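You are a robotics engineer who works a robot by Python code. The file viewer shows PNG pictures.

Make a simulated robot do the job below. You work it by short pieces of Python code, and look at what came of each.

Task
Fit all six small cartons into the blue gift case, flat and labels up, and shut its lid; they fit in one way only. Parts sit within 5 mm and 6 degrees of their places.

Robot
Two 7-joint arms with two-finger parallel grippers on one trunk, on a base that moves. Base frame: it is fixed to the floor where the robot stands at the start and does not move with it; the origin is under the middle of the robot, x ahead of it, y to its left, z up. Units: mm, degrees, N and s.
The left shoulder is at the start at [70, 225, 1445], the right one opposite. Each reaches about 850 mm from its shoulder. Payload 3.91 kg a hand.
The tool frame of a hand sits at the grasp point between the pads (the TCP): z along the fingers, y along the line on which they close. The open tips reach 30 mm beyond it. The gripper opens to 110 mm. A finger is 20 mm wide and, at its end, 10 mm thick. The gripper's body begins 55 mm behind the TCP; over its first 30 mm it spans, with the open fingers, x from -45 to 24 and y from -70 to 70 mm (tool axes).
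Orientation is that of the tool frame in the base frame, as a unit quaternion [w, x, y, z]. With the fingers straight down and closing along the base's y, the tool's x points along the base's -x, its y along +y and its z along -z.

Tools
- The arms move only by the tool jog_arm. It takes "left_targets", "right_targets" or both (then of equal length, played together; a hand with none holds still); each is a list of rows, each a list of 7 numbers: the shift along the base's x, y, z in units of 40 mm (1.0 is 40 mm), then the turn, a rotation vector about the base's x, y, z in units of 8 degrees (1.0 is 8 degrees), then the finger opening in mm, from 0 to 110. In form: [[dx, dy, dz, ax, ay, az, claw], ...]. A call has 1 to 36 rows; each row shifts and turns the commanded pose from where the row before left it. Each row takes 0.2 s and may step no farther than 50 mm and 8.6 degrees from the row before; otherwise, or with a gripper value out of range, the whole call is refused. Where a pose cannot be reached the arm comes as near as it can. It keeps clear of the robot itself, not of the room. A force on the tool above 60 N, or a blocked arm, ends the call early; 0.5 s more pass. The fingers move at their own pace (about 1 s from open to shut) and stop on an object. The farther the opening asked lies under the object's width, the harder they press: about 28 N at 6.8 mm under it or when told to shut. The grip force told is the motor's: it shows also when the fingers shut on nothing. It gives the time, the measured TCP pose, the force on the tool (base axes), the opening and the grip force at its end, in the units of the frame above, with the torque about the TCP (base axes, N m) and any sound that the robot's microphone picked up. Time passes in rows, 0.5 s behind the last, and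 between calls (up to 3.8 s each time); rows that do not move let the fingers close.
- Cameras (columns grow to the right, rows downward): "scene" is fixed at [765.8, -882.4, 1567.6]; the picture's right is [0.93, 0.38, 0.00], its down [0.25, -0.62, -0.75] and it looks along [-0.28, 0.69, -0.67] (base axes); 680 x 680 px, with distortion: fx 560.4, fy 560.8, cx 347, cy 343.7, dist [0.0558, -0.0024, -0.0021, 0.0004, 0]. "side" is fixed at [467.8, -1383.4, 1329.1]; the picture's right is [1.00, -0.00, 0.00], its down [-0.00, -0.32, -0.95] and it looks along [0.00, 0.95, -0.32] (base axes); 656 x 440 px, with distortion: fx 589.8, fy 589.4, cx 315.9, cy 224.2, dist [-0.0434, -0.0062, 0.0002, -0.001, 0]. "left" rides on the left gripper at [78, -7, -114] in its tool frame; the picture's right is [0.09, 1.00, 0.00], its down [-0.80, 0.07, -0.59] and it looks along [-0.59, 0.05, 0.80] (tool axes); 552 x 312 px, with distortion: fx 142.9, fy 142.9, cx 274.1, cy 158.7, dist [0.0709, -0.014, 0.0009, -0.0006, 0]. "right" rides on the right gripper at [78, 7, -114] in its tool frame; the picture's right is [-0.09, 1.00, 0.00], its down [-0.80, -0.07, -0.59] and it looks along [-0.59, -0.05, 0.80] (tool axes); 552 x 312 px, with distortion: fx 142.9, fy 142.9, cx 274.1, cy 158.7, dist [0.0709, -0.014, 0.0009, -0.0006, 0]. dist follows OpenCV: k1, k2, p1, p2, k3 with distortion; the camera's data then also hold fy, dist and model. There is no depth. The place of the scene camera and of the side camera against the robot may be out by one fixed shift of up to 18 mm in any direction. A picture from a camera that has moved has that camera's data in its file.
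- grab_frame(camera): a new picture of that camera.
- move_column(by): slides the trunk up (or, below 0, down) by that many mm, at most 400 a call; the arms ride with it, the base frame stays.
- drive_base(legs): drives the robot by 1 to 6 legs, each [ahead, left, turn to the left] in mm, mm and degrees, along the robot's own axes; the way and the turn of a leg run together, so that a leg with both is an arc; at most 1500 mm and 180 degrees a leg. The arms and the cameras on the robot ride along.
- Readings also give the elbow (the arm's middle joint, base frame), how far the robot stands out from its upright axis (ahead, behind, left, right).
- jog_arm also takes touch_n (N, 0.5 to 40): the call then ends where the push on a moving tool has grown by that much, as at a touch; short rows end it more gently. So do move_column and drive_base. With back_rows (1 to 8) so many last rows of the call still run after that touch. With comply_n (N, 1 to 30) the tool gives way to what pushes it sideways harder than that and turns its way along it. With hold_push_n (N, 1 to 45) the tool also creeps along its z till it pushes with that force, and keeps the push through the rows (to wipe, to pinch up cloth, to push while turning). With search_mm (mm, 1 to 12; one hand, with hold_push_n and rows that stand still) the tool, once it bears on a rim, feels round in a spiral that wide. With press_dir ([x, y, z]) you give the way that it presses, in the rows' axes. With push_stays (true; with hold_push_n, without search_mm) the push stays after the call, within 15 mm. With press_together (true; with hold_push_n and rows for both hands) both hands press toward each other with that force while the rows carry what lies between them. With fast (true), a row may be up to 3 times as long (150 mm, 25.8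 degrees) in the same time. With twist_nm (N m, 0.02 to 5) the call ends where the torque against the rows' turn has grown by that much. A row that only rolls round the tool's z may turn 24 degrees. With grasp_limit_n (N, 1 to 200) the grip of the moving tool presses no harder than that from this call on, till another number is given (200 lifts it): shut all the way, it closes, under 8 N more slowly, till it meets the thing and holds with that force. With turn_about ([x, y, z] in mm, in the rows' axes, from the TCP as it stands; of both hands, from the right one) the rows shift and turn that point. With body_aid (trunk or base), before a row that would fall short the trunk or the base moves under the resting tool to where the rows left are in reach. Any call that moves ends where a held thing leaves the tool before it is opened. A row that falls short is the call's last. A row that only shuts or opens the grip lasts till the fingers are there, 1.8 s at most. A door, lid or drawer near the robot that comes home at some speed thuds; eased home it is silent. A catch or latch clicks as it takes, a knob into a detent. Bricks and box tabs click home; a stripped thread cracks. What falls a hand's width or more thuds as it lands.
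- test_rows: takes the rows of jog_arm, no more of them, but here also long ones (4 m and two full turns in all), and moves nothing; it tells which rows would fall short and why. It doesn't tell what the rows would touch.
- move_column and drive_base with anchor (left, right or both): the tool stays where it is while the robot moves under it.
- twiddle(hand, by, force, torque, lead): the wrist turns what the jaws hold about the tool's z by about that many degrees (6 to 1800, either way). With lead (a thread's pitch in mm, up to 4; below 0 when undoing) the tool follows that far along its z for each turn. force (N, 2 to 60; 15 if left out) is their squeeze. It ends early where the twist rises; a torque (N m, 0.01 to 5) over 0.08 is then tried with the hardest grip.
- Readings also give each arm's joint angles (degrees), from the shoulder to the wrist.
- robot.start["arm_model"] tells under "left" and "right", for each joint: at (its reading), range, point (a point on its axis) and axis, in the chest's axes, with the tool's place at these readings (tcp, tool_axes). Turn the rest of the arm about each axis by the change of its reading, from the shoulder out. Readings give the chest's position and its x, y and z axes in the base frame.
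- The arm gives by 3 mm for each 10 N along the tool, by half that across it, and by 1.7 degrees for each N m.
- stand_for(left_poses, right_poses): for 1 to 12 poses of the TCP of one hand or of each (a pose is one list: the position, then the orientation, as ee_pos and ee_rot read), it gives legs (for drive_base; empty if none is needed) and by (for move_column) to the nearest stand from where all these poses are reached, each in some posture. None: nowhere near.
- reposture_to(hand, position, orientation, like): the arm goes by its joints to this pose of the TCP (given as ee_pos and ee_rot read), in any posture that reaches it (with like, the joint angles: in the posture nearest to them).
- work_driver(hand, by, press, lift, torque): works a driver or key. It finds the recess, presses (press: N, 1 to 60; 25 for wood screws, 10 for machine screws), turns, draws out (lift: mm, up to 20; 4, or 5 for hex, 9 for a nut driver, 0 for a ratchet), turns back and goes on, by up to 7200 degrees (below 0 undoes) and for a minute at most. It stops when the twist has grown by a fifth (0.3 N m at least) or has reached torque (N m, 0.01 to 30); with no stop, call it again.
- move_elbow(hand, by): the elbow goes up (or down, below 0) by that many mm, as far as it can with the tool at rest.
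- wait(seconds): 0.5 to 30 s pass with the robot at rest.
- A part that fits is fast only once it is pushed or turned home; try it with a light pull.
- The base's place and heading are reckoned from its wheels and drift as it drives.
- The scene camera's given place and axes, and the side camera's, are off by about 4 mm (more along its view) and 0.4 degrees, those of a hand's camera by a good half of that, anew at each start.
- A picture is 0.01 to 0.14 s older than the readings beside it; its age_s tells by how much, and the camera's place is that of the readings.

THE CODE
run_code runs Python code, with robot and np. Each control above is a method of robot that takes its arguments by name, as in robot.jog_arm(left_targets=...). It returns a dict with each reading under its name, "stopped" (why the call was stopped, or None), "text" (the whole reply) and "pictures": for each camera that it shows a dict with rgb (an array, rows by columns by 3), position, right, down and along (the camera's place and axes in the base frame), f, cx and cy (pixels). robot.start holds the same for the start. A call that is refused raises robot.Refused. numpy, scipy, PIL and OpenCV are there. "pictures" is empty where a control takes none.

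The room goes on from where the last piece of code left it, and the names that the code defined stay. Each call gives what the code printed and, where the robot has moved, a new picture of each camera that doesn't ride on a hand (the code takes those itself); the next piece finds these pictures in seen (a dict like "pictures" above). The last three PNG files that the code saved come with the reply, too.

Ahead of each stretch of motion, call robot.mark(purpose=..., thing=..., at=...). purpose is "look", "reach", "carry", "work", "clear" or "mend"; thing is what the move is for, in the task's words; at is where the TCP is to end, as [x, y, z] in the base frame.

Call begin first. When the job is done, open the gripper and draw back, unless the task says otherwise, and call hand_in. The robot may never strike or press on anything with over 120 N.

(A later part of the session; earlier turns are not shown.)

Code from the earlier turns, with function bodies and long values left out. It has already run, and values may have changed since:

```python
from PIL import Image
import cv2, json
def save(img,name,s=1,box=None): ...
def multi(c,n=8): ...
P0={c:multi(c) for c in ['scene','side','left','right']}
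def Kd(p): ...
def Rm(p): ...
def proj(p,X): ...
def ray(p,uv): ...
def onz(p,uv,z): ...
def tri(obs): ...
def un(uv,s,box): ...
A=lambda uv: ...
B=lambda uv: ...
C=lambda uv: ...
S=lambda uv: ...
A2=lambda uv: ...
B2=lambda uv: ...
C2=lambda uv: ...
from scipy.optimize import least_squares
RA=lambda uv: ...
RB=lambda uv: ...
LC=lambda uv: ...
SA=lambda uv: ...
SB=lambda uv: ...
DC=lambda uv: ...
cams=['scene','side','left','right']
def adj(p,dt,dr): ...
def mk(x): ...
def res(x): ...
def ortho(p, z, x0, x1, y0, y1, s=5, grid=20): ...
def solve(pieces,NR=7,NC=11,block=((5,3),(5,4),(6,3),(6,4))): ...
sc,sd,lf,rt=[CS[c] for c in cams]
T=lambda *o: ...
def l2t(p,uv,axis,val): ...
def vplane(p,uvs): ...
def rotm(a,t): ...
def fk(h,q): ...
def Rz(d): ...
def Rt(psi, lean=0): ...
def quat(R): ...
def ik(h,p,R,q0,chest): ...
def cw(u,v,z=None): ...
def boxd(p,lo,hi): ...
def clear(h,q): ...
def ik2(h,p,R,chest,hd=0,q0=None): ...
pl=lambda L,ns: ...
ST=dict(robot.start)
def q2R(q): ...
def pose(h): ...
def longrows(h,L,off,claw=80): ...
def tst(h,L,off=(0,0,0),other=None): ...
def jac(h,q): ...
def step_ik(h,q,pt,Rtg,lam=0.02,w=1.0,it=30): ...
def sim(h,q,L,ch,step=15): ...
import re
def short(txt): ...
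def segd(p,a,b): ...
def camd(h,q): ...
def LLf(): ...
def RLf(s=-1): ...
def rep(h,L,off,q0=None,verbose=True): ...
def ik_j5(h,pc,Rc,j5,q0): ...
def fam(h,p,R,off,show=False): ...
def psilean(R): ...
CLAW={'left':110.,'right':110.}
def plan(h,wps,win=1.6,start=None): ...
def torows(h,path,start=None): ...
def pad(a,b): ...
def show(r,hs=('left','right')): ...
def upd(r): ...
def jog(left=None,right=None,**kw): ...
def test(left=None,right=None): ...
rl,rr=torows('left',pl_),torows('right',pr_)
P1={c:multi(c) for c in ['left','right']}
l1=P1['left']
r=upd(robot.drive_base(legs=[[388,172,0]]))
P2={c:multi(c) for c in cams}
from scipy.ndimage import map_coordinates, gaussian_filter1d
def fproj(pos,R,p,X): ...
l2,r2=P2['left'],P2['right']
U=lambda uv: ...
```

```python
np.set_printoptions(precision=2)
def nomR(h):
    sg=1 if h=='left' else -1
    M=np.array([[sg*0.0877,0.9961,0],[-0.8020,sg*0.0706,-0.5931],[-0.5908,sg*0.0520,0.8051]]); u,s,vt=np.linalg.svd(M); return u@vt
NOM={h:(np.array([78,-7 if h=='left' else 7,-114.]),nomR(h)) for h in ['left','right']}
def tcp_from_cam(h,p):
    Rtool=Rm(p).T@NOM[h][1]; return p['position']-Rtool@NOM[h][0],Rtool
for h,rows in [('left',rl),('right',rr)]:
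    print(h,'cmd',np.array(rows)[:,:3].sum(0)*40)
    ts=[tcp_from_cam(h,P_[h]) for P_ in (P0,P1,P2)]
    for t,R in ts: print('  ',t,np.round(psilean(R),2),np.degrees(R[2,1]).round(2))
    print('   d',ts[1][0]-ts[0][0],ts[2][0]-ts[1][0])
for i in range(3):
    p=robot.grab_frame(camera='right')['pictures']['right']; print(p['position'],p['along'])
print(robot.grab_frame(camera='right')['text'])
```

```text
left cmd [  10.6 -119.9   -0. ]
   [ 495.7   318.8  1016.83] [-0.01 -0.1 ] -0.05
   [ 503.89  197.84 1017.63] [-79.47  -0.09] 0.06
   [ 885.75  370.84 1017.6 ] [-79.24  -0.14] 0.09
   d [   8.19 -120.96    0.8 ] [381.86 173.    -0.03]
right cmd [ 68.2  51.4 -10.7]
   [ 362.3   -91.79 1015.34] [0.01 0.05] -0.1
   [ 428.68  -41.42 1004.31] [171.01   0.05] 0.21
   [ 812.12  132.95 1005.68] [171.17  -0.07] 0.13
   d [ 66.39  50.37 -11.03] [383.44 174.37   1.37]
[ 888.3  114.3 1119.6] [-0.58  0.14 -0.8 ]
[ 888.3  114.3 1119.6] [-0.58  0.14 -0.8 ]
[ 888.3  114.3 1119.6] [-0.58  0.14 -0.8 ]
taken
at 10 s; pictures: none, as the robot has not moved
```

```python
def rz(d):
    a=np.radians(d);c,s=np.cos(a),np.sin(a);return np.array([[c,-s,0],[s,c,0],[0,0,1.]])
def rv2R(v): return cv2.Rodrigues(np.radians(np.array(v,float)))[0]
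# parameters: name -> [values], prior sigma
PAR={};PRI={}
def setp(n,v,s): PAR[n]=np.array(v,float).ravel(); PRI[n]=(PAR[n].copy(),np.broadcast_to(np.array(s,float),PAR[n].shape).copy())
setp('case',[574.5,315.5,-2.9],[5,5,2])
setp('cdim',[126.5,198.5,3,804.5,819],[2,2,1,2,3])  # Lu,Lv,wall,floor z,rim z
setp('block',[91,55,89,828],[2,2,2,2])
setp('tz',[799.7,27.7],[1.5,1.5])
DIM=dict(W=(106,52),P=(88,52),Y=(70,52),R=(52,34),T=(70,34),G=(124,34))
for k,v in dict(W=(483,-517,-21.3),P=(544,-394,23),Y=(683,-326,111.3),R=(564,381,49.2),T=(921,347,10.3),G=(834,125,-10.3)).items():
    setp(k,v,[6,6,4]); setp(k+'d',DIM[k],1.0)
setp('mleft',np.zeros(6),[2,2,2,.25,.25,.25]); setp('mright',np.zeros(6),[2,2,2,.25,.25,.25])
setp('odo',[-3,0,0],[6,6,.6])
FR={}
def addframe(name,p,h=None,w=110,pre=False,objs='',held=None,placed='',sig=None):
    FR[name]=dict(p=p,h=h,w=w,pre=pre,objs=objs,held=held,placed=placed,img=p['rgb'].astype(np.float32),obs=[])
    setp('f'+name,np.zeros(6),sig if sig is not None else ([.9,.9,.9,.12,.12,.12] if h else [3,3,3,.15,.15,.15]))
def toolpose(F,name,P=PAR):
    t,R=tcp_from_cam(F['h'],F['p']); e=P['f'+name]; t=t+e[:3]; R=rv2R(e[3:])@R
    if F['pre']: Q=rz(P['odo'][2]); t=Q@(t-[600,200,0])+[600+P['odo'][0],200+P['odo'][1],0]; R=Q@R
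    return t,R
def campose(name,P=PAR):
    F=FR[name]
    if F['h']:
        t,R=toolpose(F,name,P); m=P['m'+F['h']]; c,Rc=NOM[F['h']]
        return t+R@(c+m[:3]),Rc@rv2R(m[3:]).T@R.T
    e=P['f'+name]; Q=rz(P['odo'][2]); t=F['p']['position']+e[:3]
    return Q@(t-[600,200,0])+[600+P['odo'][0],200+P['odo'][1],0],Rm(F['p'])@rv2R(e[3:]).T@Q.T
def c2w(uvz,P=PAR):
    a=np.atleast_2d(np.array(uvz,float)); c=P['case']
    return np.c_[a[:,0],-a[:,1],a[:,2]]@rz(c[2]).T+[c[0],c[1],0]
def w2c(X,P=PAR):
    c=P['case']; a=(np.atleast_2d(X)-[c[0],c[1],0])@rz(c[2]); return np.c_[a[:,0],-a[:,1],a[:,2]]
def cbox(u0,u1,v0,v1,z0,z1,P=PAR):
    return (c2w([(u0+u1)/2,(v0+v1)/2,(z0+z1)/2],P)[0],rz(P['case'][2]),np.array([u1-u0,v1-v0,z1-z0])/2)
def cartonbox(k,name,P=PAR):
    F=FR[name]; L,Wd=P[k+'d']; H=P['tz'][1]; hs=np.array([L,Wd,H])/2
    if F['held']==k:
        t,R=toolpose(F,name,P); g=P['h'+k]  # x,y,depth,yaw,pitch in tool
        Rl=rv2R([0,g[4],0])@rz(g[3])@np.diag([1.,-1,-1])
        return (t+R@(np.array([g[0],g[1],30-g[2]])+Rl@[0,0,-H/2]),R@Rl,hs)
    if k in F['placed']:
        q=P['p'+k]; return (c2w([q[0],q[1],P['cdim'][3]+H/2],P)[0],rz(P['case'][2]+q[2]),hs)
    q=P[k]; return (np.array([q[0],q[1],P['tz'][0]+H/2]),rz(q[2]),hs)
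def boxedges(b):
    c,R,h=b; S_=np.array([[1,1],[1,-1],[-1,-1],[-1,1]]); top=c+np.c_[S_*h[:2],np.full(4,h[2])]@R.T; bot=top-2*h[2]*R[:,2]
    return [(top[i],top[(i+1)%4]) for i in range(4)]+[(bot[i],bot[(i+1)%4]) for i in range(4)]+[(top[i],bot[i]) for i in range(4)]
def edges(name,P=PAR):
    F=FR[name];E={}
    for k in F['objs']:
        if k=='C':
            Lu,Lv,t,zf,zr=P['cdim']
            for j,e in enumerate(boxedges(cbox(0,Lu,0,Lv,zf,zr,P))[:8]): E['Ci%d'%j]=e
            for j,e in enumerate(boxedges(cbox(-t,Lu+t,-t,Lv+t,P['tz'][0],zr,P))[:4]): E['Co%d'%j]=e
            b=P['block']
            for j,e in enumerate(boxedges(cbox(b[0],Lu-1,b[1],b[2],zf,b[3],P))): E['Cb%d'%j]=e
        else:
            for j,e in enumerate(boxedges(cartonbox(k,name,P))): E[k+'_%d'%j]=e
    return E
def lidboxes(ang=111,P=PAR):
    Lu,Lv,t,zf,zr=P['cdim']; hp=c2w([Lu+t,Lv/2,zr],P)[0]; R=rz(P['case'][2])@rv2R([0,ang,0])
    return [(hp+R@[-(Lu+2*t)/2,0,7.5],R,np.array([(Lu+2*t)/2,Lv/2+t,7.5])),(hp+R@[-(Lu+2*t)-6,0,8],R,np.array([7,13,1.5]))]
def obox(x,y,yaw,L,Wd,z1): return (np.array([x,y,(800+z1)/2]),rz(yaw),np.array([L,Wd,z1-800])/2)
STATIC=dict(box=obox(582.5,-20,-3,172,137,876.5),jas=obox(788,241,-3,40,62,923),iris=obox(618,472,-17,62,38,924),rack=obox(568,-205,-3,140,125,880),tall=obox(500,-760,-3,190,195,924))
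def handboxes(t,R,w):
    B_=[([0,0,-83],[22,58,28]),([-34,0,-88],[12,22,22])]
    for s in (1,-1): B_+=[([0,s*(w/2+5),17.5],[10,5,12.5]),([0,s*(w/2+7.5),-25],[11,7.5,30])]
    return [(t+R@np.array(c,float),R,np.array(h,float)) for c,h in B_]
def occluders(name,P=PAR):
    F=FR[name]; Lu,Lv,t,zf,zr=P['cdim']; b=P['block']
    own={'Cw0':cbox(-t,0,-t,Lv+t,800,zr),'Cw1':cbox(Lu,Lu+t,-t,Lv+t,800,zr),'Cw2':cbox(-t,Lu+t,-t,0,800,zr),'Cw3':cbox(-t,Lu+t,Lv,Lv+t,800,zr),'Cb':cbox(b[0],Lu-1,b[1],b[2],zf,b[3])}
    for k in DIM: own[k+'_']=cartonbox(k,name,P)
    oth=list(STATIC.values())+lidboxes()
    if F['h']: oth+=handboxes(*toolpose(F,name,P),F['w'])
    return own,oth
def hits(o,X,b,shrink=0.0):
    c,R,h=b; h=h-shrink; oo=(o-c)@R; d=(X-o)@R
    with np.errstate(divide='ignore',invalid='ignore'):
        t1=(-h-oo)/d;t2=(h-oo)/d
    tn=np.minimum(t1,t2).max(1);tf=np.maximum(t1,t2).min(1)
    return (tn<tf)&(tn<1)&(tf>0)
def measure(name,rng_=2.0,skip=(),gap=2.0):
    F=FR[name];p=F['p'];pos,Rc=campose(name);E=edges(name);own,oth=occluders(name);obs=[];Hh,Ww=F['img'].shape[:2]
    vis={}
    for key,(a,b) in E.items():
        uv,ok=fproj(pos,Rc,p,np.array([a,b]))
        if not ok.all(): continue
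        Lp=np.linalg.norm(uv[0]-uv[1])
        if Lp<7: continue
        s=np.linspace(2.5/Lp,1-2.5/Lp,max(2,min(30,int(Lp/2.5)))); X=a+(b-a)*s[:,None]
        u,ok=fproj(pos,Rc,p,X); u2,_=fproj(pos,Rc,p,X+(b-a)*1e-3); tg=u2-u; tg/=np.linalg.norm(tg,axis=1)[:,None]; nr=np.c_[-tg[:,1],tg[:,0]]
        ok&=(u[:,0]>4)&(u[:,0]<Ww-5)&(u[:,1]>4)&(u[:,1]<Hh-5)
        mm=np.linalg.norm(X-pos,axis=1).mean()/p['f']
        for k2,bx in own.items(): ok&=~hits(pos,X,bx,0.15)
        for bx in oth: ok&=~hits(pos,X,bx,-2.0*np.linalg.norm(bx[0]-pos)/p['f'] if not(key[:1]=='C' and abs(bx[2][2]-7.5)<1e-6) else -0.5)
        if ok.any(): vis[key]=(s,u,nr,ok,X,(a,b))
    for key,(s,u,nr,ok,X,ab) in vis.items():
        if any(re.fullmatch(x,key) for x in skip): continue
        ok=ok.copy()
        for k2,(s2,uu,n2,ok2,X2,_) in vis.items():   # drop samples crowded by another parallel edge
            if k2==key: continue
            dv=uu[ok2][None]-u[:,None]; dn=np.abs((dv*nr[:,None]).sum(2)); dd=np.linalg.norm(dv,axis=2)
            if key[:2]=='Ci' and k2[:2]=='Ci': continue
            ok&=~((dn<gap)&(dd<gap+2.5)&(np.abs(nr@n2[ok2].T)>0.9)).any(1)
        if key[:2]=='Ci' and int(key[2])<4:  # rim edge only where it borders the floor
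            k2='Ci%d'%(int(key[2])+4)
            if k2 in vis and vis[k2][3].sum()>1: continue
        if not ok.any(): continue
        ts=np.arange(-rng_-1.5,rng_+1.51,0.125); Q=u[ok][:,None]+nr[ok][:,None]*ts[None,:,None]; tg=np.c_[nr[ok][:,1],-nr[ok][:,0]]
        prof=np.mean([np.stack([map_coordinates(F['img'][...,c],[(Q+d*tg[:,None])[...,1],(Q+d*tg[:,None])[...,0]],order=1) for c in range(3)],-1) for d in (-1,0,1)],0)
        g=np.linalg.norm(gaussian_filter1d(prof,4,axis=1,order=1,mode='nearest'),axis=2)*8
        sc_=g*np.exp(-0.5*(ts/(0.8*rng_))**2); pk=np.zeros_like(g,bool); pk[:,1:-1]=(g[:,1:-1]>=g[:,:-2])&(g[:,1:-1]>g[:,2:]); pk&=np.abs(ts)<=rng_
        j=np.argmax(sc_*pk,1); gg=g[np.arange(len(j)),j]; good=pk.any(1)&(gg>9)
        if good.any(): obs.append((key,s[ok][good],(u[ok]+nr[ok]*ts[j][:,None])[good],nr[ok][good],np.minimum(1,gg[good]/30)))
    F['obs']=obs
def resid(name,P):
    F=FR[name];pos,Rc=campose(name,P);E=edges(name,P);out=[]
    if not F['obs']: return np.zeros(0)
    X=np.vstack([E[k][0]+(E[k][1]-E[k][0])*s[:,None] for k,s,_,_,_ in F['obs']])
    u,_=fproj(pos,Rc,F['p'],X)
    return ((u-np.vstack([o[2] for o in F['obs']]))*np.vstack([o[3] for o in F['obs']])).sum(1)*np.concatenate([o[4]*min(1,np.sqrt(8/len(o[1]))) for o in F['obs']])
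def fit(frames,free,sig=0.35):
    sizes=[len(PAR[n]) for n in free]; ix=np.cumsum([0]+sizes)
    def unp(x):
        P=dict(PAR)
        for i,n in enumerate(free): P[n]=x[ix[i]:ix[i+1]]
        return P
    def f(x):
        P=unp(x); r=np.concatenate([resid(n,P) for n in frames])/sig
        r=np.sign(r)*np.sqrt(2*np.log1p(r*r/2))
        return np.concatenate([r]+[(P[n]-PRI[n][0])/PRI[n][1] for n in free])
    s=least_squares(f,np.concatenate([PAR[n] for n in free]),method='lm',max_nfev=25*(ix[-1]+1),xtol=1e-5,ftol=1e-4)
    PAR.update({k:v.copy() for k,v in unp(s.x).items()}); sd_=np.sqrt(np.diag(np.linalg.inv(s.jac.T@s.jac)))
    return {n:sd_[ix[i]:ix[i+1]] for i,n in enumerate(free)}
def overlay(name,fn,s=6,box=None,pts=True):
    F=FR[name];pos,Rc=campose(name);E=edges(name);own,oth=occluders(name)
    if box is None:
        u,ok=fproj(pos,Rc,F['p'],np.array([x for e in E.values() for x in e])); u=u[ok]; Hh,Ww=F['img'].shape[:2]
        box=(int(max(0,u[:,0].min()-12)),int(max(0,u[:,1].min()-12)),int(min(Ww,u[:,0].max()+12)),int(min(Hh,u[:,1].max()+12)))
        s=min(9,1400/(box[2]-box[0]),1200/(box[3]-box[1]))
    im=cv2.resize(F['p']['rgb'][box[1]:box[3],box[0]:box[2]],None,fx=s,fy=s,interpolation=cv2.INTER_CUBIC)
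    tf=lambda u:((u-np.array(box[:2])+0.5)*s-0.5)
    for key,(a,b) in E.items():
        X=a+(b-a)*np.linspace(0,1,41)[:,None]; u,ok=fproj(pos,Rc,F['p'],X)
        for bx in list(own.values())+oth: ok&=~hits(pos,X,bx,0.15)
        u=tf(u)
        for i in range(40):
            if ok[i] and ok[i+1]: cv2.line(im,tuple((u[i]*8).astype(int).tolist()),tuple((u[i+1]*8).astype(int).tolist()),(255,0,255),1,cv2.LINE_AA,3)
    if pts:
        for o in F['obs']:
            for u in tf(o[2]): cv2.circle(im,tuple(np.round(u).astype(int).tolist()),2,(0,255,255),-1)
    Image.fromarray(im).save(fn)
addframe('sc0',sc,pre=True,objs='CWPYR');addframe('sd0',sd,pre=True,objs='PYR')
addframe('l0',P0['left'],'left',110,True,'CR');addframe('r0',P0['right'],'right',110,True,'WPR')
addframe('l1',P1['left'],'left',92,True,'CT');addframe('r1',P1['right'],'right',56,True,'CR')
addframe('l2',P2['left'],'left',92,False,'CRT');addframe('r2',P2['right'],'right',56,False,'GTYP')
import time; t0=time.time()
allf=list(FR); free=['case','cdim','block','tz','odo','mleft','mright']+list(DIM)+[k+'d' for k in DIM]+['f'+n for n in allf]
for rg in (2.5,1.5,1.0):
    for n in allf: measure(n,rg,skip=('[WPYRTG]_[4-7]','Co0'))
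    sd_=fit(allf,free); print(time.time()-t0)
for n in free: print(n,PAR[n],sd_[n])
overlay('l1','a.png');overlay('l2','b.png');overlay('r2','c.png')
```

```text
20.955814361572266
29.421847105026245
39.182358741760254
case [572.05 312.69  -3.11] [1.11 1.25 0.17]
cdim [125.34 195.19   2.95 804.99 814.59] [0.47 0.69 0.3  0.92 1.74]
block [ 90.81  53.57  85.91 829.42] [0.36 0.54 0.49 0.9 ]
tz [799.26  27.26] [1.15 1.15]
odo [-4.25 -0.85  0.01] [1.27 1.35 0.12]
mleft [-0.98  0.09 -0.26 -0.06 -0.09  0.08] [1.02 0.95 1.12 0.11 0.13 0.13]
mright [-2.16  0.11 -0.04 -0.05 -0.02 -0.11] [0.86 1.08 1.07 0.09 0.12 0.1 ]
W [ 480.62 -517.56  -21.55] [1.73 1.51 0.23]
P [ 541.64 -395.09   23.26] [1.5  1.36 0.26]
Y [ 681.6  -327.37  111.23] [1.37 1.25 0.29]
R [563.   380.16  48.46] [1.15 1.15 0.32]
T [919.86 346.39   9.26] [0.95 1.02 0.37]
G [832.26 125.91 -10.19] [0.9  0.94 0.31]
Wd [106.61  52.83] [0.31 0.23]
Pd [88.32 52.56] [0.24 0.25]
Yd [70.49 52.61] [0.28 0.22]
Rd [52.29 33.94] [0.28 0.17]
Td [70.13 33.69] [0.4  0.27]
Gd [123.81  33.17] [0.43 0.35]
fsc0 [-0.28  2.57 -0.44 -0.1   0.08 -0.03] [1.71 1.55 1.78 0.06 0.1  0.07]
fsd0 [-0.97 -1.21  1.62 -0.05  0.1  -0.02] [1.8  2.05 1.56 0.04 0.08 0.07]
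fl0 [-0.06  0.55 -1.21  0.09  0.05 -0.02] [0.79 0.77 0.71 0.11 0.11 0.11]
fr0 [ 0.7  -0.04  0.22  0.02  0.   -0.04] [0.8  0.83 0.67 0.09 0.11 0.09]
fl1 [-0.6  -0.51  1.1  -0.08  0.1   0.04] [0.75 0.78 0.8  0.11 0.1  0.1 ]
fr1 [ 0.04 -0.13  0.07  0.    0.03  0.01] [0.79 0.85 0.81 0.1  0.11 0.1 ]
fl2 [ 0.13  0.16  0.16  0.01 -0.04 -0.04] [0.78 0.8  0.74 0.1  0.1  0.1 ]
fr2 [ 0.21  0.03 -0.28  0.01 -0.04  0.05] [0.77 0.8  0.67 0.09 0.1  0.1 ]
at 10 s; pictures: a.png, b.png, c.png
```

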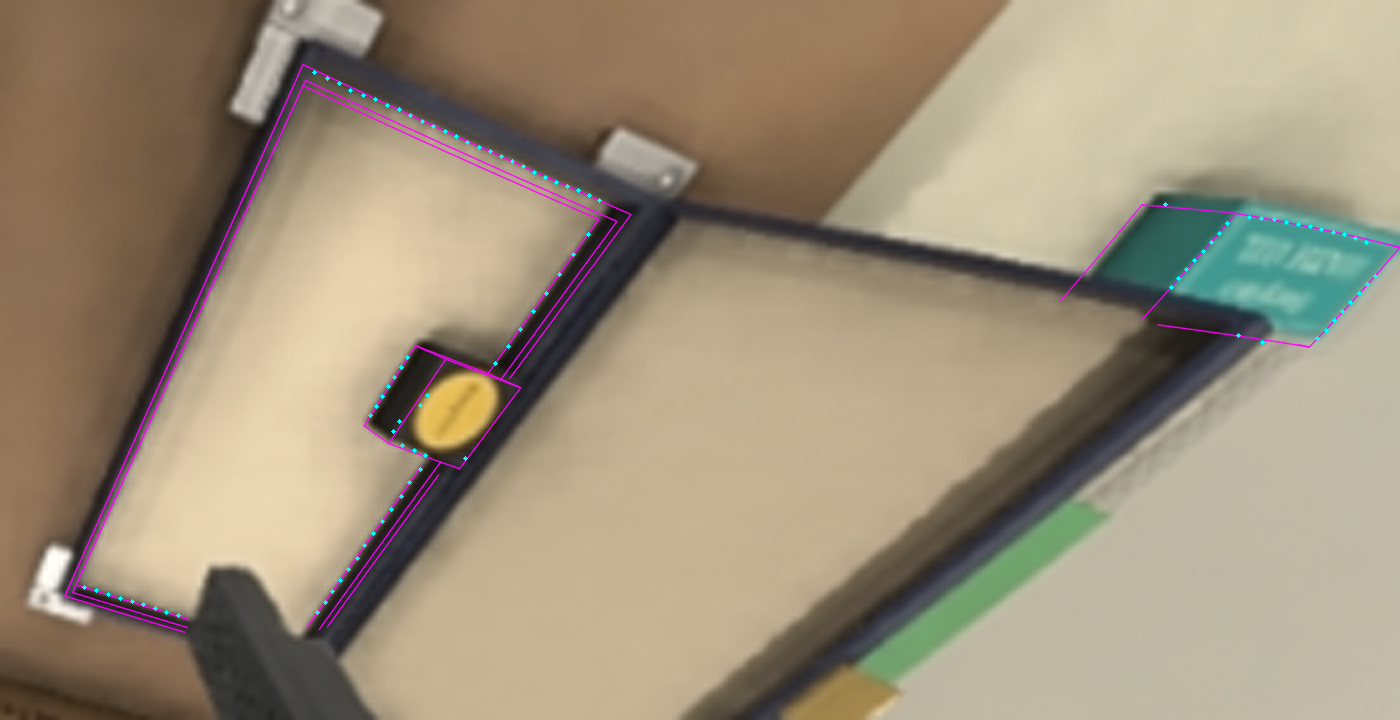

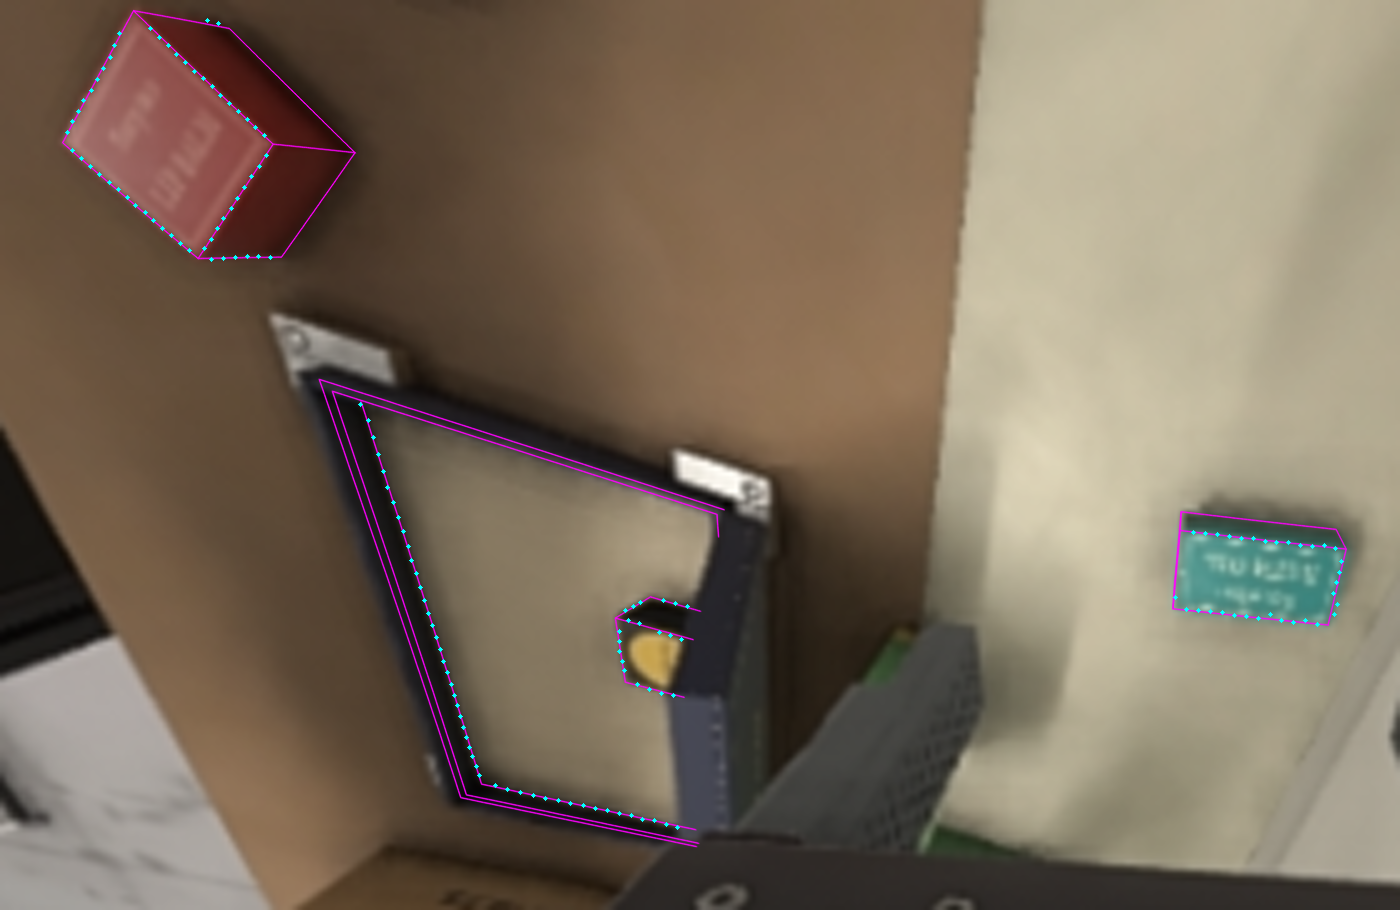

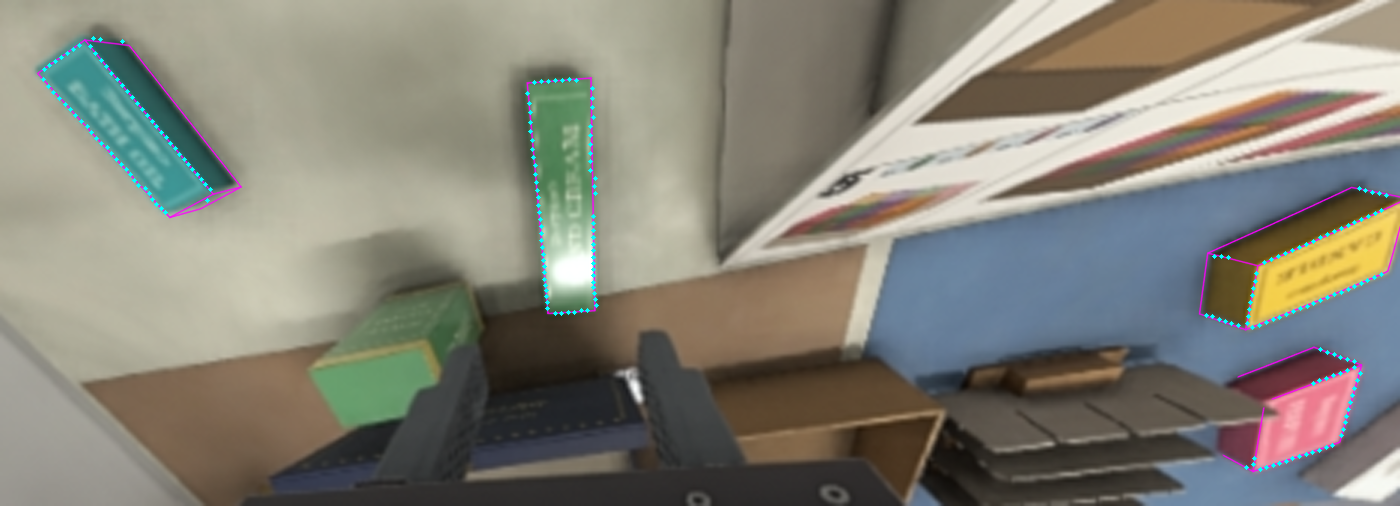

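```python
def measure(name,rng_=2.0,skip=(),gap=2.0):
    F=FR[name];p=F['p'];pos,Rc=campose(name);E=edges(name);own,oth=occluders(name);obs=[];Hh,Ww=F['img'].shape[:2]
    vis={}; Lu,Lv,tw,zf,zr=PAR['cdim']; bl=PAR['block']
    for key,(a,b) in E.items():
        uv,ok=fproj(pos,Rc,p,np.array([a,b,(a+b)/2]))
        if not ok[2]: continue
        Lp=np.linalg.norm(uv[0]-uv[1]) if ok.all() else 100
        if Lp<7: continue
        s=np.linspace(2.5/Lp,1-2.5/Lp,max(2,min(36,int(Lp/2.5)))); X=a+(b-a)*s[:,None]
        u,ok=fproj(pos,Rc,p,X); u2,_=fproj(pos,Rc,p,X+(b-a)*1e-3); tg=u2-u; tg/=np.linalg.norm(tg,axis=1)[:,None]+1e-12; nr=np.c_[-tg[:,1],tg[:,0]]
        ok&=(u[:,0]>4)&(u[:,0]<Ww-5)&(u[:,1]>4)&(u[:,1]<Hh-5)
        if key[0]=='C':
            cen=c2w([Lu/2,Lv/2,0])[0] if key[1]!='b' else c2w([(bl[0]+Lu)/2,(bl[1]+bl[2])/2,0])[0]
            o=(a+b)/2-cen; o[2]=0; d=(b-a)/np.linalg.norm(b-a); o-=d*(o@d); o/=np.linalg.norm(o)
            u3,_=fproj(pos,Rc,p,X+o*0.3); nr*=np.sign(((u3-u)*nr).sum(1))[:,None]
            facing=(pos-a)@o>0
            if key[1]=='o':
                if facing: continue
                ok&=(s*np.linalg.norm(b-a)>27)&((1-s)*np.linalg.norm(b-a)>27)
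            if key[1]=='i' and ((int(key[2])<4)!=facing): continue
            if key[1]=='b':
                j=int(key[2:])
                if j>=8 or (j<4 and facing): continue
                cc=w2c(X-(pos-X)*((X[:,2]-zf)/(pos[2]-X[:,2]))[:,None]); ok&=(cc[:,0]<Lu-3)
        for k2,bx in own.items():
            if k2[0]==key[0]: ok&=~hits(pos,X,bx,0.15)
            else:
                for dd in (0,-2.0,2.0):
                    mm=np.linalg.norm(X-pos,axis=1)/p['f']; off_=(nr[:,:1]*Rc[0]+nr[:,1:]*Rc[1])*(mm*dd)[:,None]
                    Xs=X+off_; 
                    if key[0]=='C' or dd==0 or k2[0]!='C': ok&=~hits(pos,Xs,bx,0.15) if (key[0]=='C' or dd==0) else True
        for i,bx in enumerate(oth): ok&=~hits(pos,X,bx,-2.0*np.linalg.norm(bx[0]-pos)/p['f'] if abs(bx[2][2]-7.5)>1e-6 else -1.5)
        if ok.any(): vis[key]=(s,u,nr,ok,X,(a,b))
    for key,(s,u,nr,ok,X,ab) in vis.items():
        if any(re.fullmatch(x,key) for x in skip): continue
        ok=ok.copy()
        for k2,(s2,uu,n2,ok2,X2,_) in vis.items():
            if k2==key or (key[0]=='C' and k2[0]=='C'): continue
            dv=uu[ok2][None]-u[:,None]; dn=np.abs((dv*nr[:,None]).sum(2)); dd=np.linalg.norm(dv,axis=2)
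            ok&=~((dn<gap)&(dd<gap+2.5)&(np.abs(nr@n2[ok2].T)>0.9)).any(1)
        if not ok.any(): continue
        ts=np.arange(-rng_-1.5,rng_+1.51,0.125); Q=u[ok][:,None]+nr[ok][:,None]*ts[None,:,None]; tg=np.c_[nr[ok][:,1],-nr[ok][:,0]]
        prof=np.mean([np.stack([map_coordinates(F['img'][...,c],[(Q+d*tg[:,None])[...,1],(Q+d*tg[:,None])[...,0]],order=1) for c in range(3)],-1) for d in (-1,0,1)],0)
        G=gaussian_filter1d(prof,4,axis=1,order=1,mode='nearest')*8
        g=np.linalg.norm(G,axis=2) if key[0]!='C' else np.maximum(0,G@[.7,.6,.2]*(-1 if key[1]=='i' else 1))
        sc_=g*np.exp(-0.5*(ts/(0.8*rng_))**2); pk=np.zeros_like(g,bool); pk[:,1:-1]=(g[:,1:-1]>=g[:,:-2])&(g[:,1:-1]>g[:,2:]); pk&=np.abs(ts)<=rng_
        j=np.argmax(sc_*pk,1); gg=g[np.arange(len(j)),j]; good=pk.any(1)&(gg>9)
        if good.any(): obs.append((key,s[ok][good],(u[ok]+nr[ok]*ts[j][:,None])[good],nr[ok][good],np.minimum(1,gg[good]/30)))
    F['obs']=obs
PAR['case']=np.array([571.5,315.,-3.0]);PAR['cdim']=np.array([126,198,4,804.5,819.]);PAR['block']=np.array([91,55,89,828.])
FR['l1']['objs']='C'
for rg in (2.5,1.5,1.0):
    for n in allf: measure(n,rg,skip=('[WPYRTG]_[4-7]','Co0'))
    sd_=fit(allf,free)
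for n in free: print(n,PAR[n],sd_[n])
overlay('l1','a.png');overlay('l2','b.png',5,(70,40,230,190));overlay('r1','c.png',7,(0,0,190,110))
```

```text
case [573.42 315.16  -3.14] [1.13 1.12 0.17]
cdim [126.43 197.8    4.13 804.46 819.52] [0.36 0.5  0.33 0.89 0.9 ]
block [ 91.47  54.82  88.92 828.78] [0.34 0.29 0.37 0.93]
tz [799.36  27.36] [1.15 1.15]
odo [-2.45 -2.29 -0.09] [1.22 1.24 0.13]
mleft [-1.79  1.71  1.08  0.03 -0.05  0.05] [0.96 0.96 1.1  0.12 0.12 0.13]
mright [-2.15  1.06 -0.47 -0.01 -0.03 -0.16] [0.84 0.89 1.05 0.08 0.12 0.1 ]
W [ 481.15 -518.08  -21.61] [1.78 1.48 0.24]
P [ 542.3  -395.73   23.21] [1.52 1.33 0.27]
Y [ 682.25 -328.11  111.2 ] [1.39 1.22 0.29]
R [564.88 379.89  48.47] [1.19 1.11 0.32]
T [920.79 346.52   9.51] [0.95 1.   0.39]
G [831.78 125.21 -10.08] [0.9  0.9  0.31]
Wd [106.54  52.83] [0.31 0.23]
Pd [88.24 52.54] [0.24 0.25]
Yd [70.58 52.61] [0.28 0.22]
Rd [52.2  33.96] [0.27 0.18]
Td [70.   33.57] [0.56 0.28]
Gd [123.89  33.2 ] [0.43 0.35]
fsc0 [-0.75  2.92 -0.88 -0.05  0.05 -0.03] [1.69 1.51 1.74 0.06 0.1  0.07]
fsd0 [-0.93 -0.31  1.45 -0.04  0.09 -0.01] [1.78 2.03 1.56 0.04 0.08 0.07]
fl0 [-0.02  0.71 -0.67  0.06  0.05  0.04] [0.76 0.76 0.68 0.11 0.11 0.1 ]
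fr0 [ 0.55 -0.06  0.15  0.07  0.01 -0.07] [0.8  0.83 0.66 0.09 0.11 0.09]
fl1 [-0.58 -0.6   0.2  -0.06  0.06  0.01] [0.74 0.74 0.73 0.11 0.11 0.1 ]
fr1 [ 0.21 -0.33  0.28  0.06  0.03  0.01] [0.77 0.78 0.8  0.1  0.11 0.09]
fl2 [ 0.3   0.16  0.25 -0.01  0.01 -0.07] [0.77 0.78 0.72 0.1  0.11 0.1 ]
fr2 [-0.14  0.04 -0.33  0.01 -0.05  0.1 ] [0.76 0.78 0.67 0.09 0.1  0.1 ]
at 10 s; pictures: a.png, b.png, c.png
```

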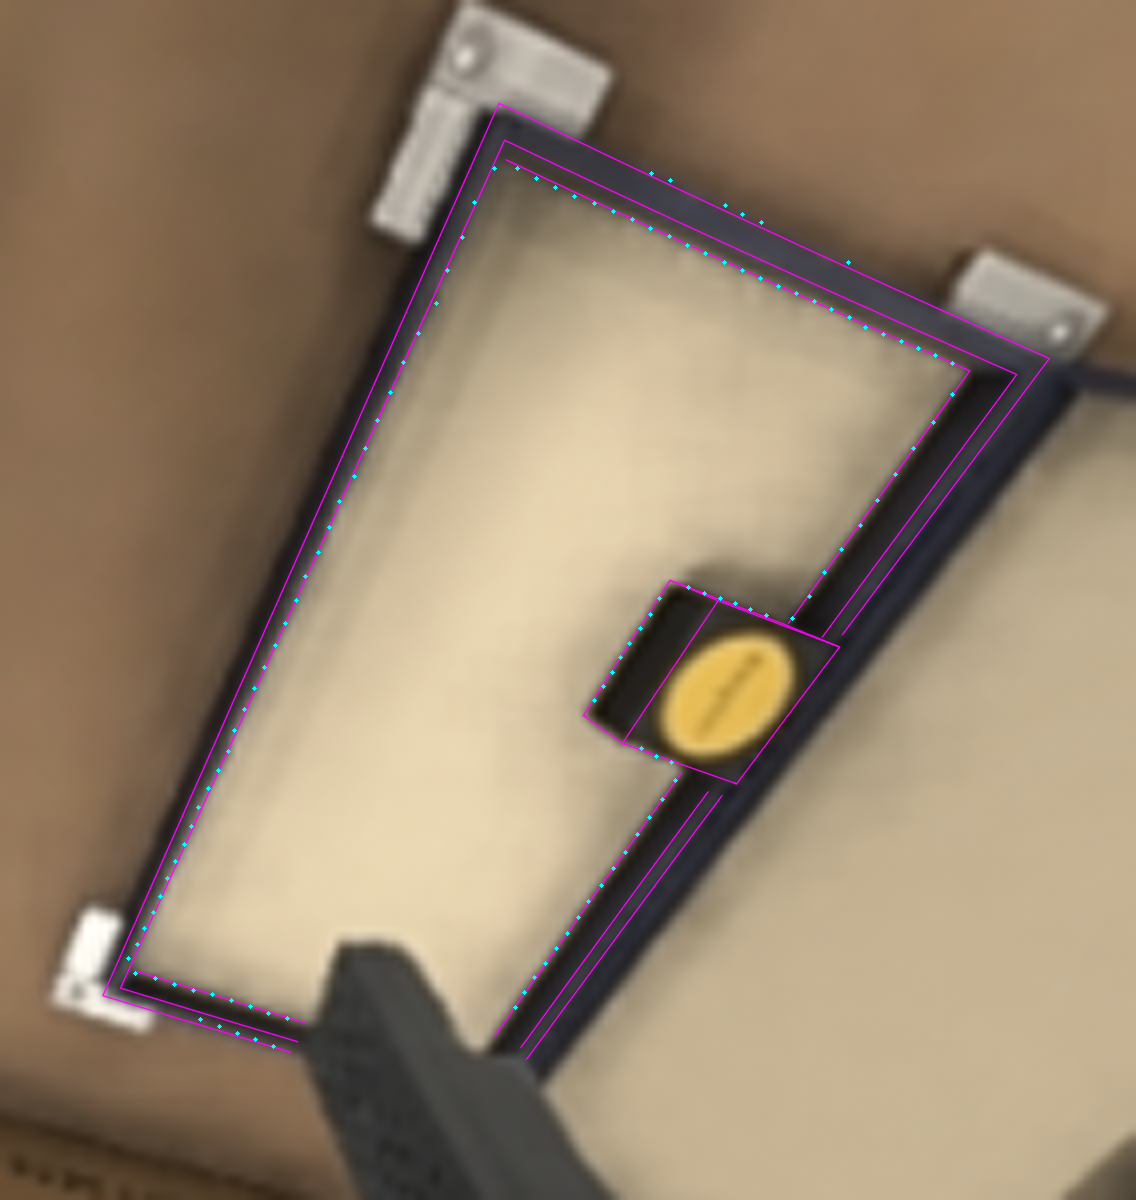

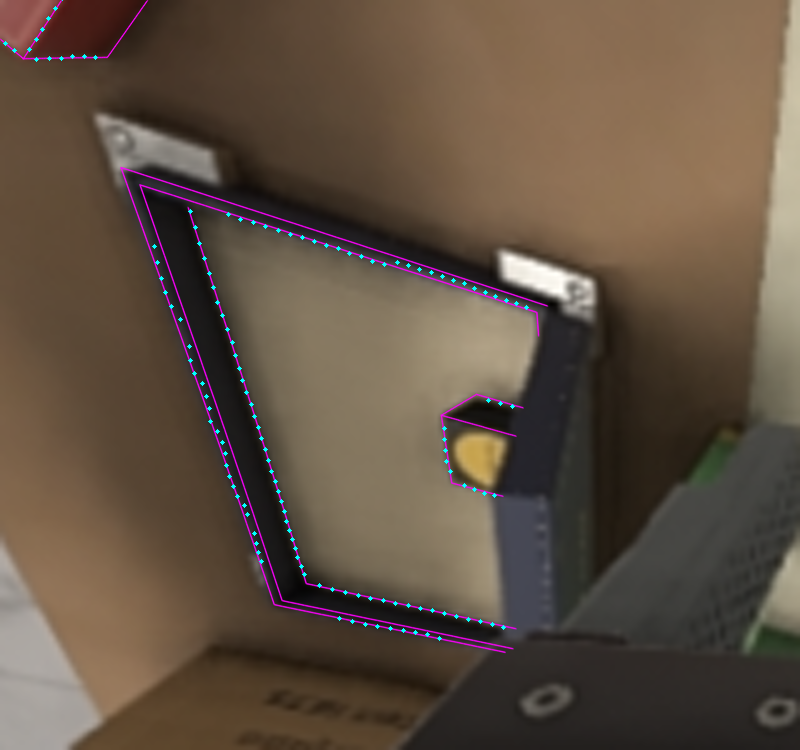

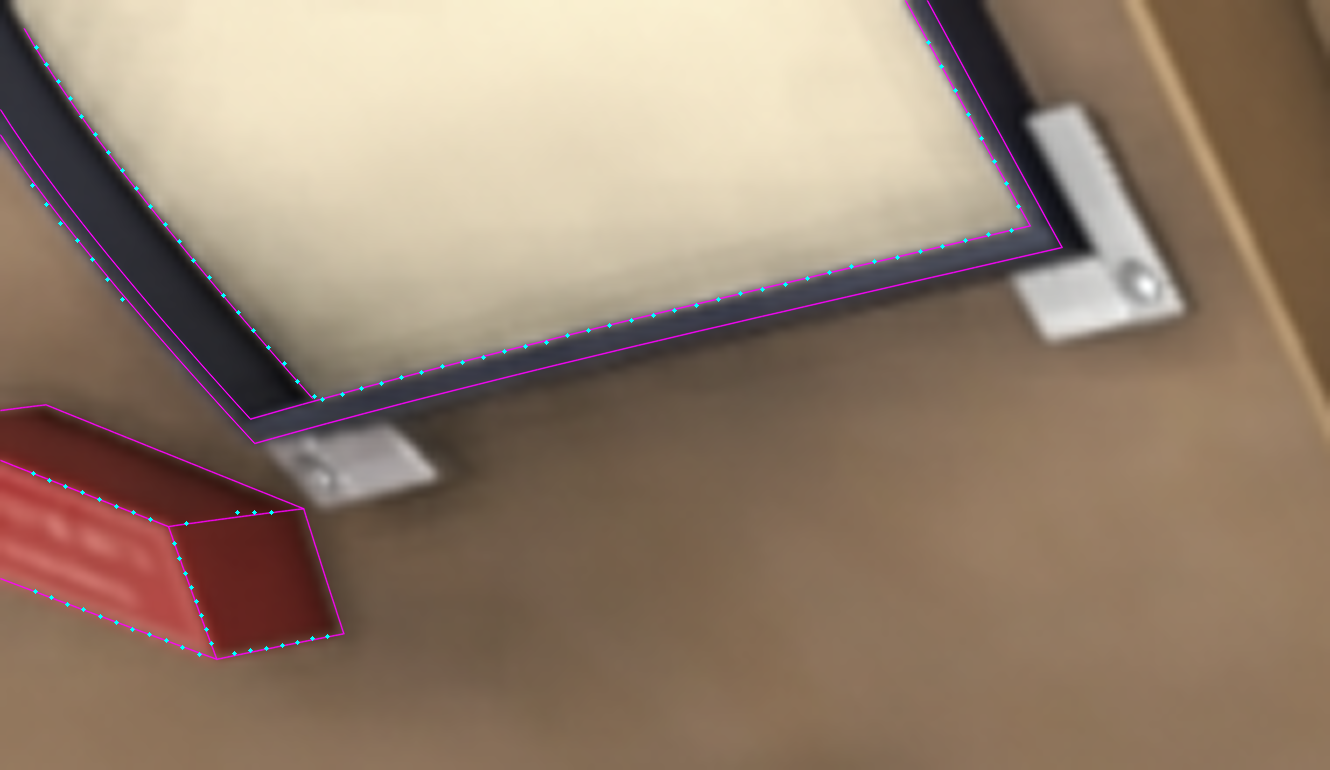

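```python
for k in DIM: setp(k+'d',DIM[k],0.3)
def boxpts(b,d=6):
    c,R,h=b; ax=[np.linspace(-x,x,max(2,int(2*x/d)+1)) for x in h]; G=np.stack(np.meshgrid(*ax,indexing='ij'),-1).reshape(-1,3)
    G=G[(np.abs(np.abs(G)-h)<1e-6).any(1)]; return c+G@R.T
def bdist(X,b):
    q=np.abs((X-b[0])@b[1])-b[2]; return np.linalg.norm(np.maximum(q,0),axis=1)+np.minimum(q.max(1),0)
PLACED=''
def obstacles(excl=''):
    Lu,Lv,t,zf,zr=PAR['cdim']; b=PAR['block']; o=dict(STATIC); o['lid'],o['tab']=lidboxes()
    o.update(w0=cbox(-t,0,-t,Lv+t,800,zr),w1=cbox(Lu,Lu+t,-t,Lv+t,800,zr),w2=cbox(-t,Lu+t,-t,0,800,zr),w3=cbox(-t,Lu+t,Lv,Lv+t,800,zr),blk=cbox(b[0],Lu-1,b[1],b[2],zf,b[3]))
    a=np.array([762.,-178,803]);e=np.array([909.,-186,1063]); o['sign']=((a+e)/2,rz(-3)@rv2R([0,29.5,0]),np.array([4,211,152.]))
    o['backwall']=(np.array([1034.,544,1000]),rz(-3),np.array([20,2000,1000.])); o['sidewall']=(np.array([1014.,562,1000]),rz(-3),np.array([2000,20,1000.]))
    FR['_']=dict(held=None,placed=PLACED)
    for k in DIM:
        if k not in excl: o[k]=cartonbox(k,'_')
    del FR['_']; return o
def clearance(h,path,corr=np.zeros(3),held=None,excl='',lim=25):
    ob=obstacles(excl+(held or '')); best={}; p0,R0_=pose(h); seq=[]; prev=(p0,R0_,CLAW[h])
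    for q in path:
        for f in (0.5,1): seq.append((prev[0]+(q[0]-prev[0])*f+corr,q[1],q[2]))
        prev=q
    for i,(t,R,w) in enumerate(seq):
        if held: w=min(DIM[held]) if abs(w-min(DIM[held]))<abs(w-max(DIM[held])) else max(DIM[held])
        B_=handboxes(t,R,w)+[(t+R@np.array([80,0,-117.]),R@rv2R([0,-36,0]),np.array([21,21,14.])),(t+R@np.array([0,0,-160.]),R,np.array([40,40,50.]))]
        parts={'hand':np.vstack([boxpts(b) for b in B_])}
        if held:
            g=PAR['h'+held]; Rl=rv2R([0,g[4],0])@rz(g[3])@np.diag([1.,-1,-1]); H=PAR['tz'][1]
            parts['load']=boxpts((t+R@(np.array([g[0],g[1],30-g[2]])+Rl@[0,0,-H/2]),R@Rl,np.r_[PAR[held+'d'],H]/2),4)
        for pn,X in parts.items():
            for n,b in ob.items():
                d=bdist(X,b).min()
                if d<best.get((pn,n),(lim,))[0]: best[(pn,n)]=(round(float(d),1),i//2)
    return best
def corr(name):
    """true(fit) minus reading, for position and psi"""
    h=FR[name]['h']; t,R=toolpose(FR[name],name); p,Rr=pose(h)
    return t-p,(psilean(R)[0]-psilean(Rr)[0]+180)%360-180
dc,dp=corr('r2'); print(dc,dp)
top=PAR['tz'].sum(); g=PAR['G']; tgt=np.array([g[0],g[1],top-10.5+30])-dc; psi=g[2]+180-dp
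path=plan('right',[(tgt+[-4,1,125],psi,0,54,35),(tgt+[0,0,35],psi,0,52,40),(tgt,psi,0,52,18)])
rows=torows('right',path); print(tgt,psi,len(rows),test(right=rows),clearance('right',path,dc))
```

```text
[-1.02  1.99  0.05] -0.012349134236842474
[832.8  123.22 846.16] 169.9348217020355 7 every row is in reach {('hand', 'G'): (9.0, 6)}
at 10 s; pictures: scene, side
```

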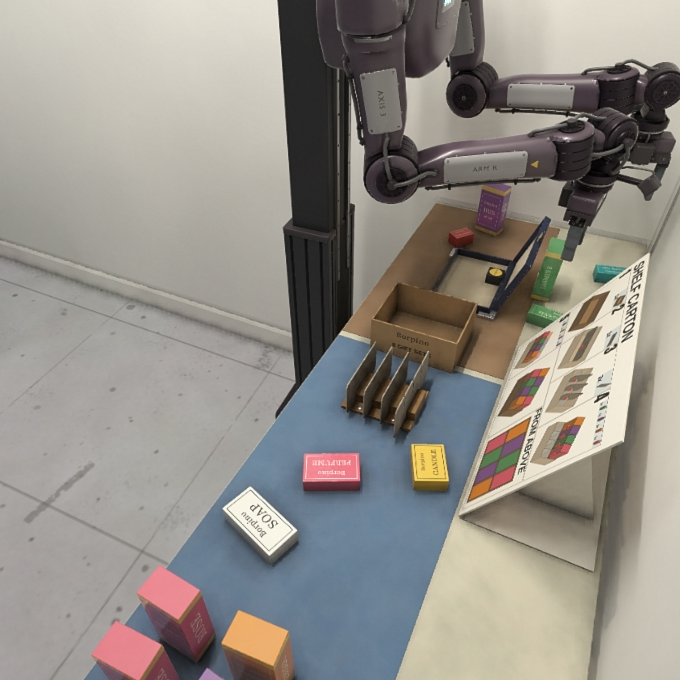

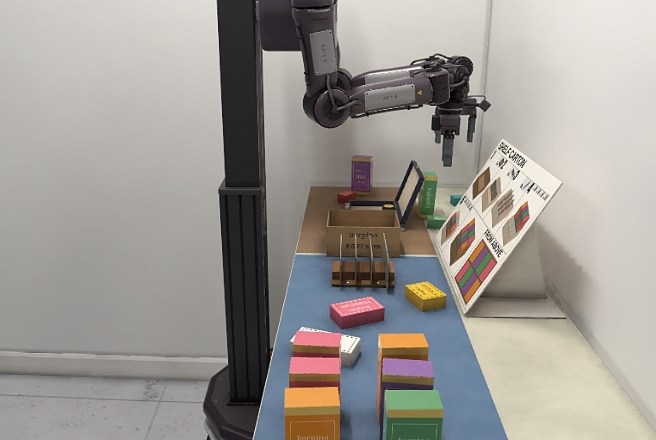

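```python
POSE={}
def pose(h): return POSE[h]
def sync(name,lean=0):
    h=FR[name]['h']; t,R=toolpose(FR[name],name); POSE[h]=(t,Rt(psilean(R)[0],lean)); print('sync',h,t,np.round(psilean(R),2),'roll',np.degrees(R[2,1]).round(2),'reading-fit',np.array(ST[h+'_ee_pos'])-t)
sync('r2');sync('l2')
def go(left=None,right=None,extra=None,**kw):
    rows={h:torows(h,pth) for h,pth in (('left',left),('right',right)) if pth is not None}
    before={h:np.array(ST[h+'_ee_pos']) for h in rows}
    r=jog(rows.get('left'),rows.get('right'),**kw)
    for h,pth in (('left',left),('right',right)):
        if pth is None: continue
        if r['stopped'] is None: POSE[h]=(pth[-1][0],pth[-1][1])
        else: POSE[h]=(POSE[h][0]+np.array(r[h+'_ee_pos'])-before[h],Rt(*psilean(q2R(r[h+'_ee_rot']))))
        print('  plan',h,POSE[h][0])
    return r
def chk(h,path,held=None,excl=''):
    print(h,len(path),'rows;',test(**{h:torows(h,path)}),clearance(h,path,held=held,excl=excl))
def hold(h,claw,n=1): return [(POSE[h][0],POSE[h][1],claw)]*n
tgt=np.array([g[0],g[1],top-10.5+30]); psi=g[2]+180
path=plan('right',[(tgt+[-4,1,125],psi,0,54,35),(tgt+[0,0,35],psi,0,52,40),(tgt,psi,0,52,18)])
robot.mark(purpose='reach',thing='green small carton (hand cream)',at=list(map(float,tgt)))
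r=go(right=path)
addframe('r3',multi('right'),'right',52,False,'G')
for rg in (4,2,1): measure('r3',rg); fit(['r3'],['fr3'])
print(PAR['fr3']); sync('r3'); overlay('r3','a.png',6,(170,40,380,200))
```

```text
sync right [ 811.98  132.99 1005.35] [171.27  -0.03] roll 0.11 reading-fit [ 1.02 -1.99 -0.05]
sync left [ 886.05  371.01 1017.84] [-79.31  -0.14] roll 0.07 reading-fit [ 0.75  2.49 -1.94]
t 12.2 stopped None
  right [833.3, 123.5, 847.8] [169.79, 0.26] F [0.1, -0.4, 0.3] M [0.0, 0.02, -0.01] w 52.2 g 0.1 q [12.9, 0.1, -27.9, 63.0, -20.2, -73.2, -123.1]
   right joints allow a turn about the tool's z of [70.0, -170.0]
  plan right [831.78 125.21 846.21]
[-0.16  0.79 -0.43  0.01  0.01 -0.03]
sync right [832.11 124.64 846.49] [169.82   0.18] roll 0.16 reading-fit [ 1.19 -1.14  1.31]
at 12 s; pictures: scene, side, a.png
```

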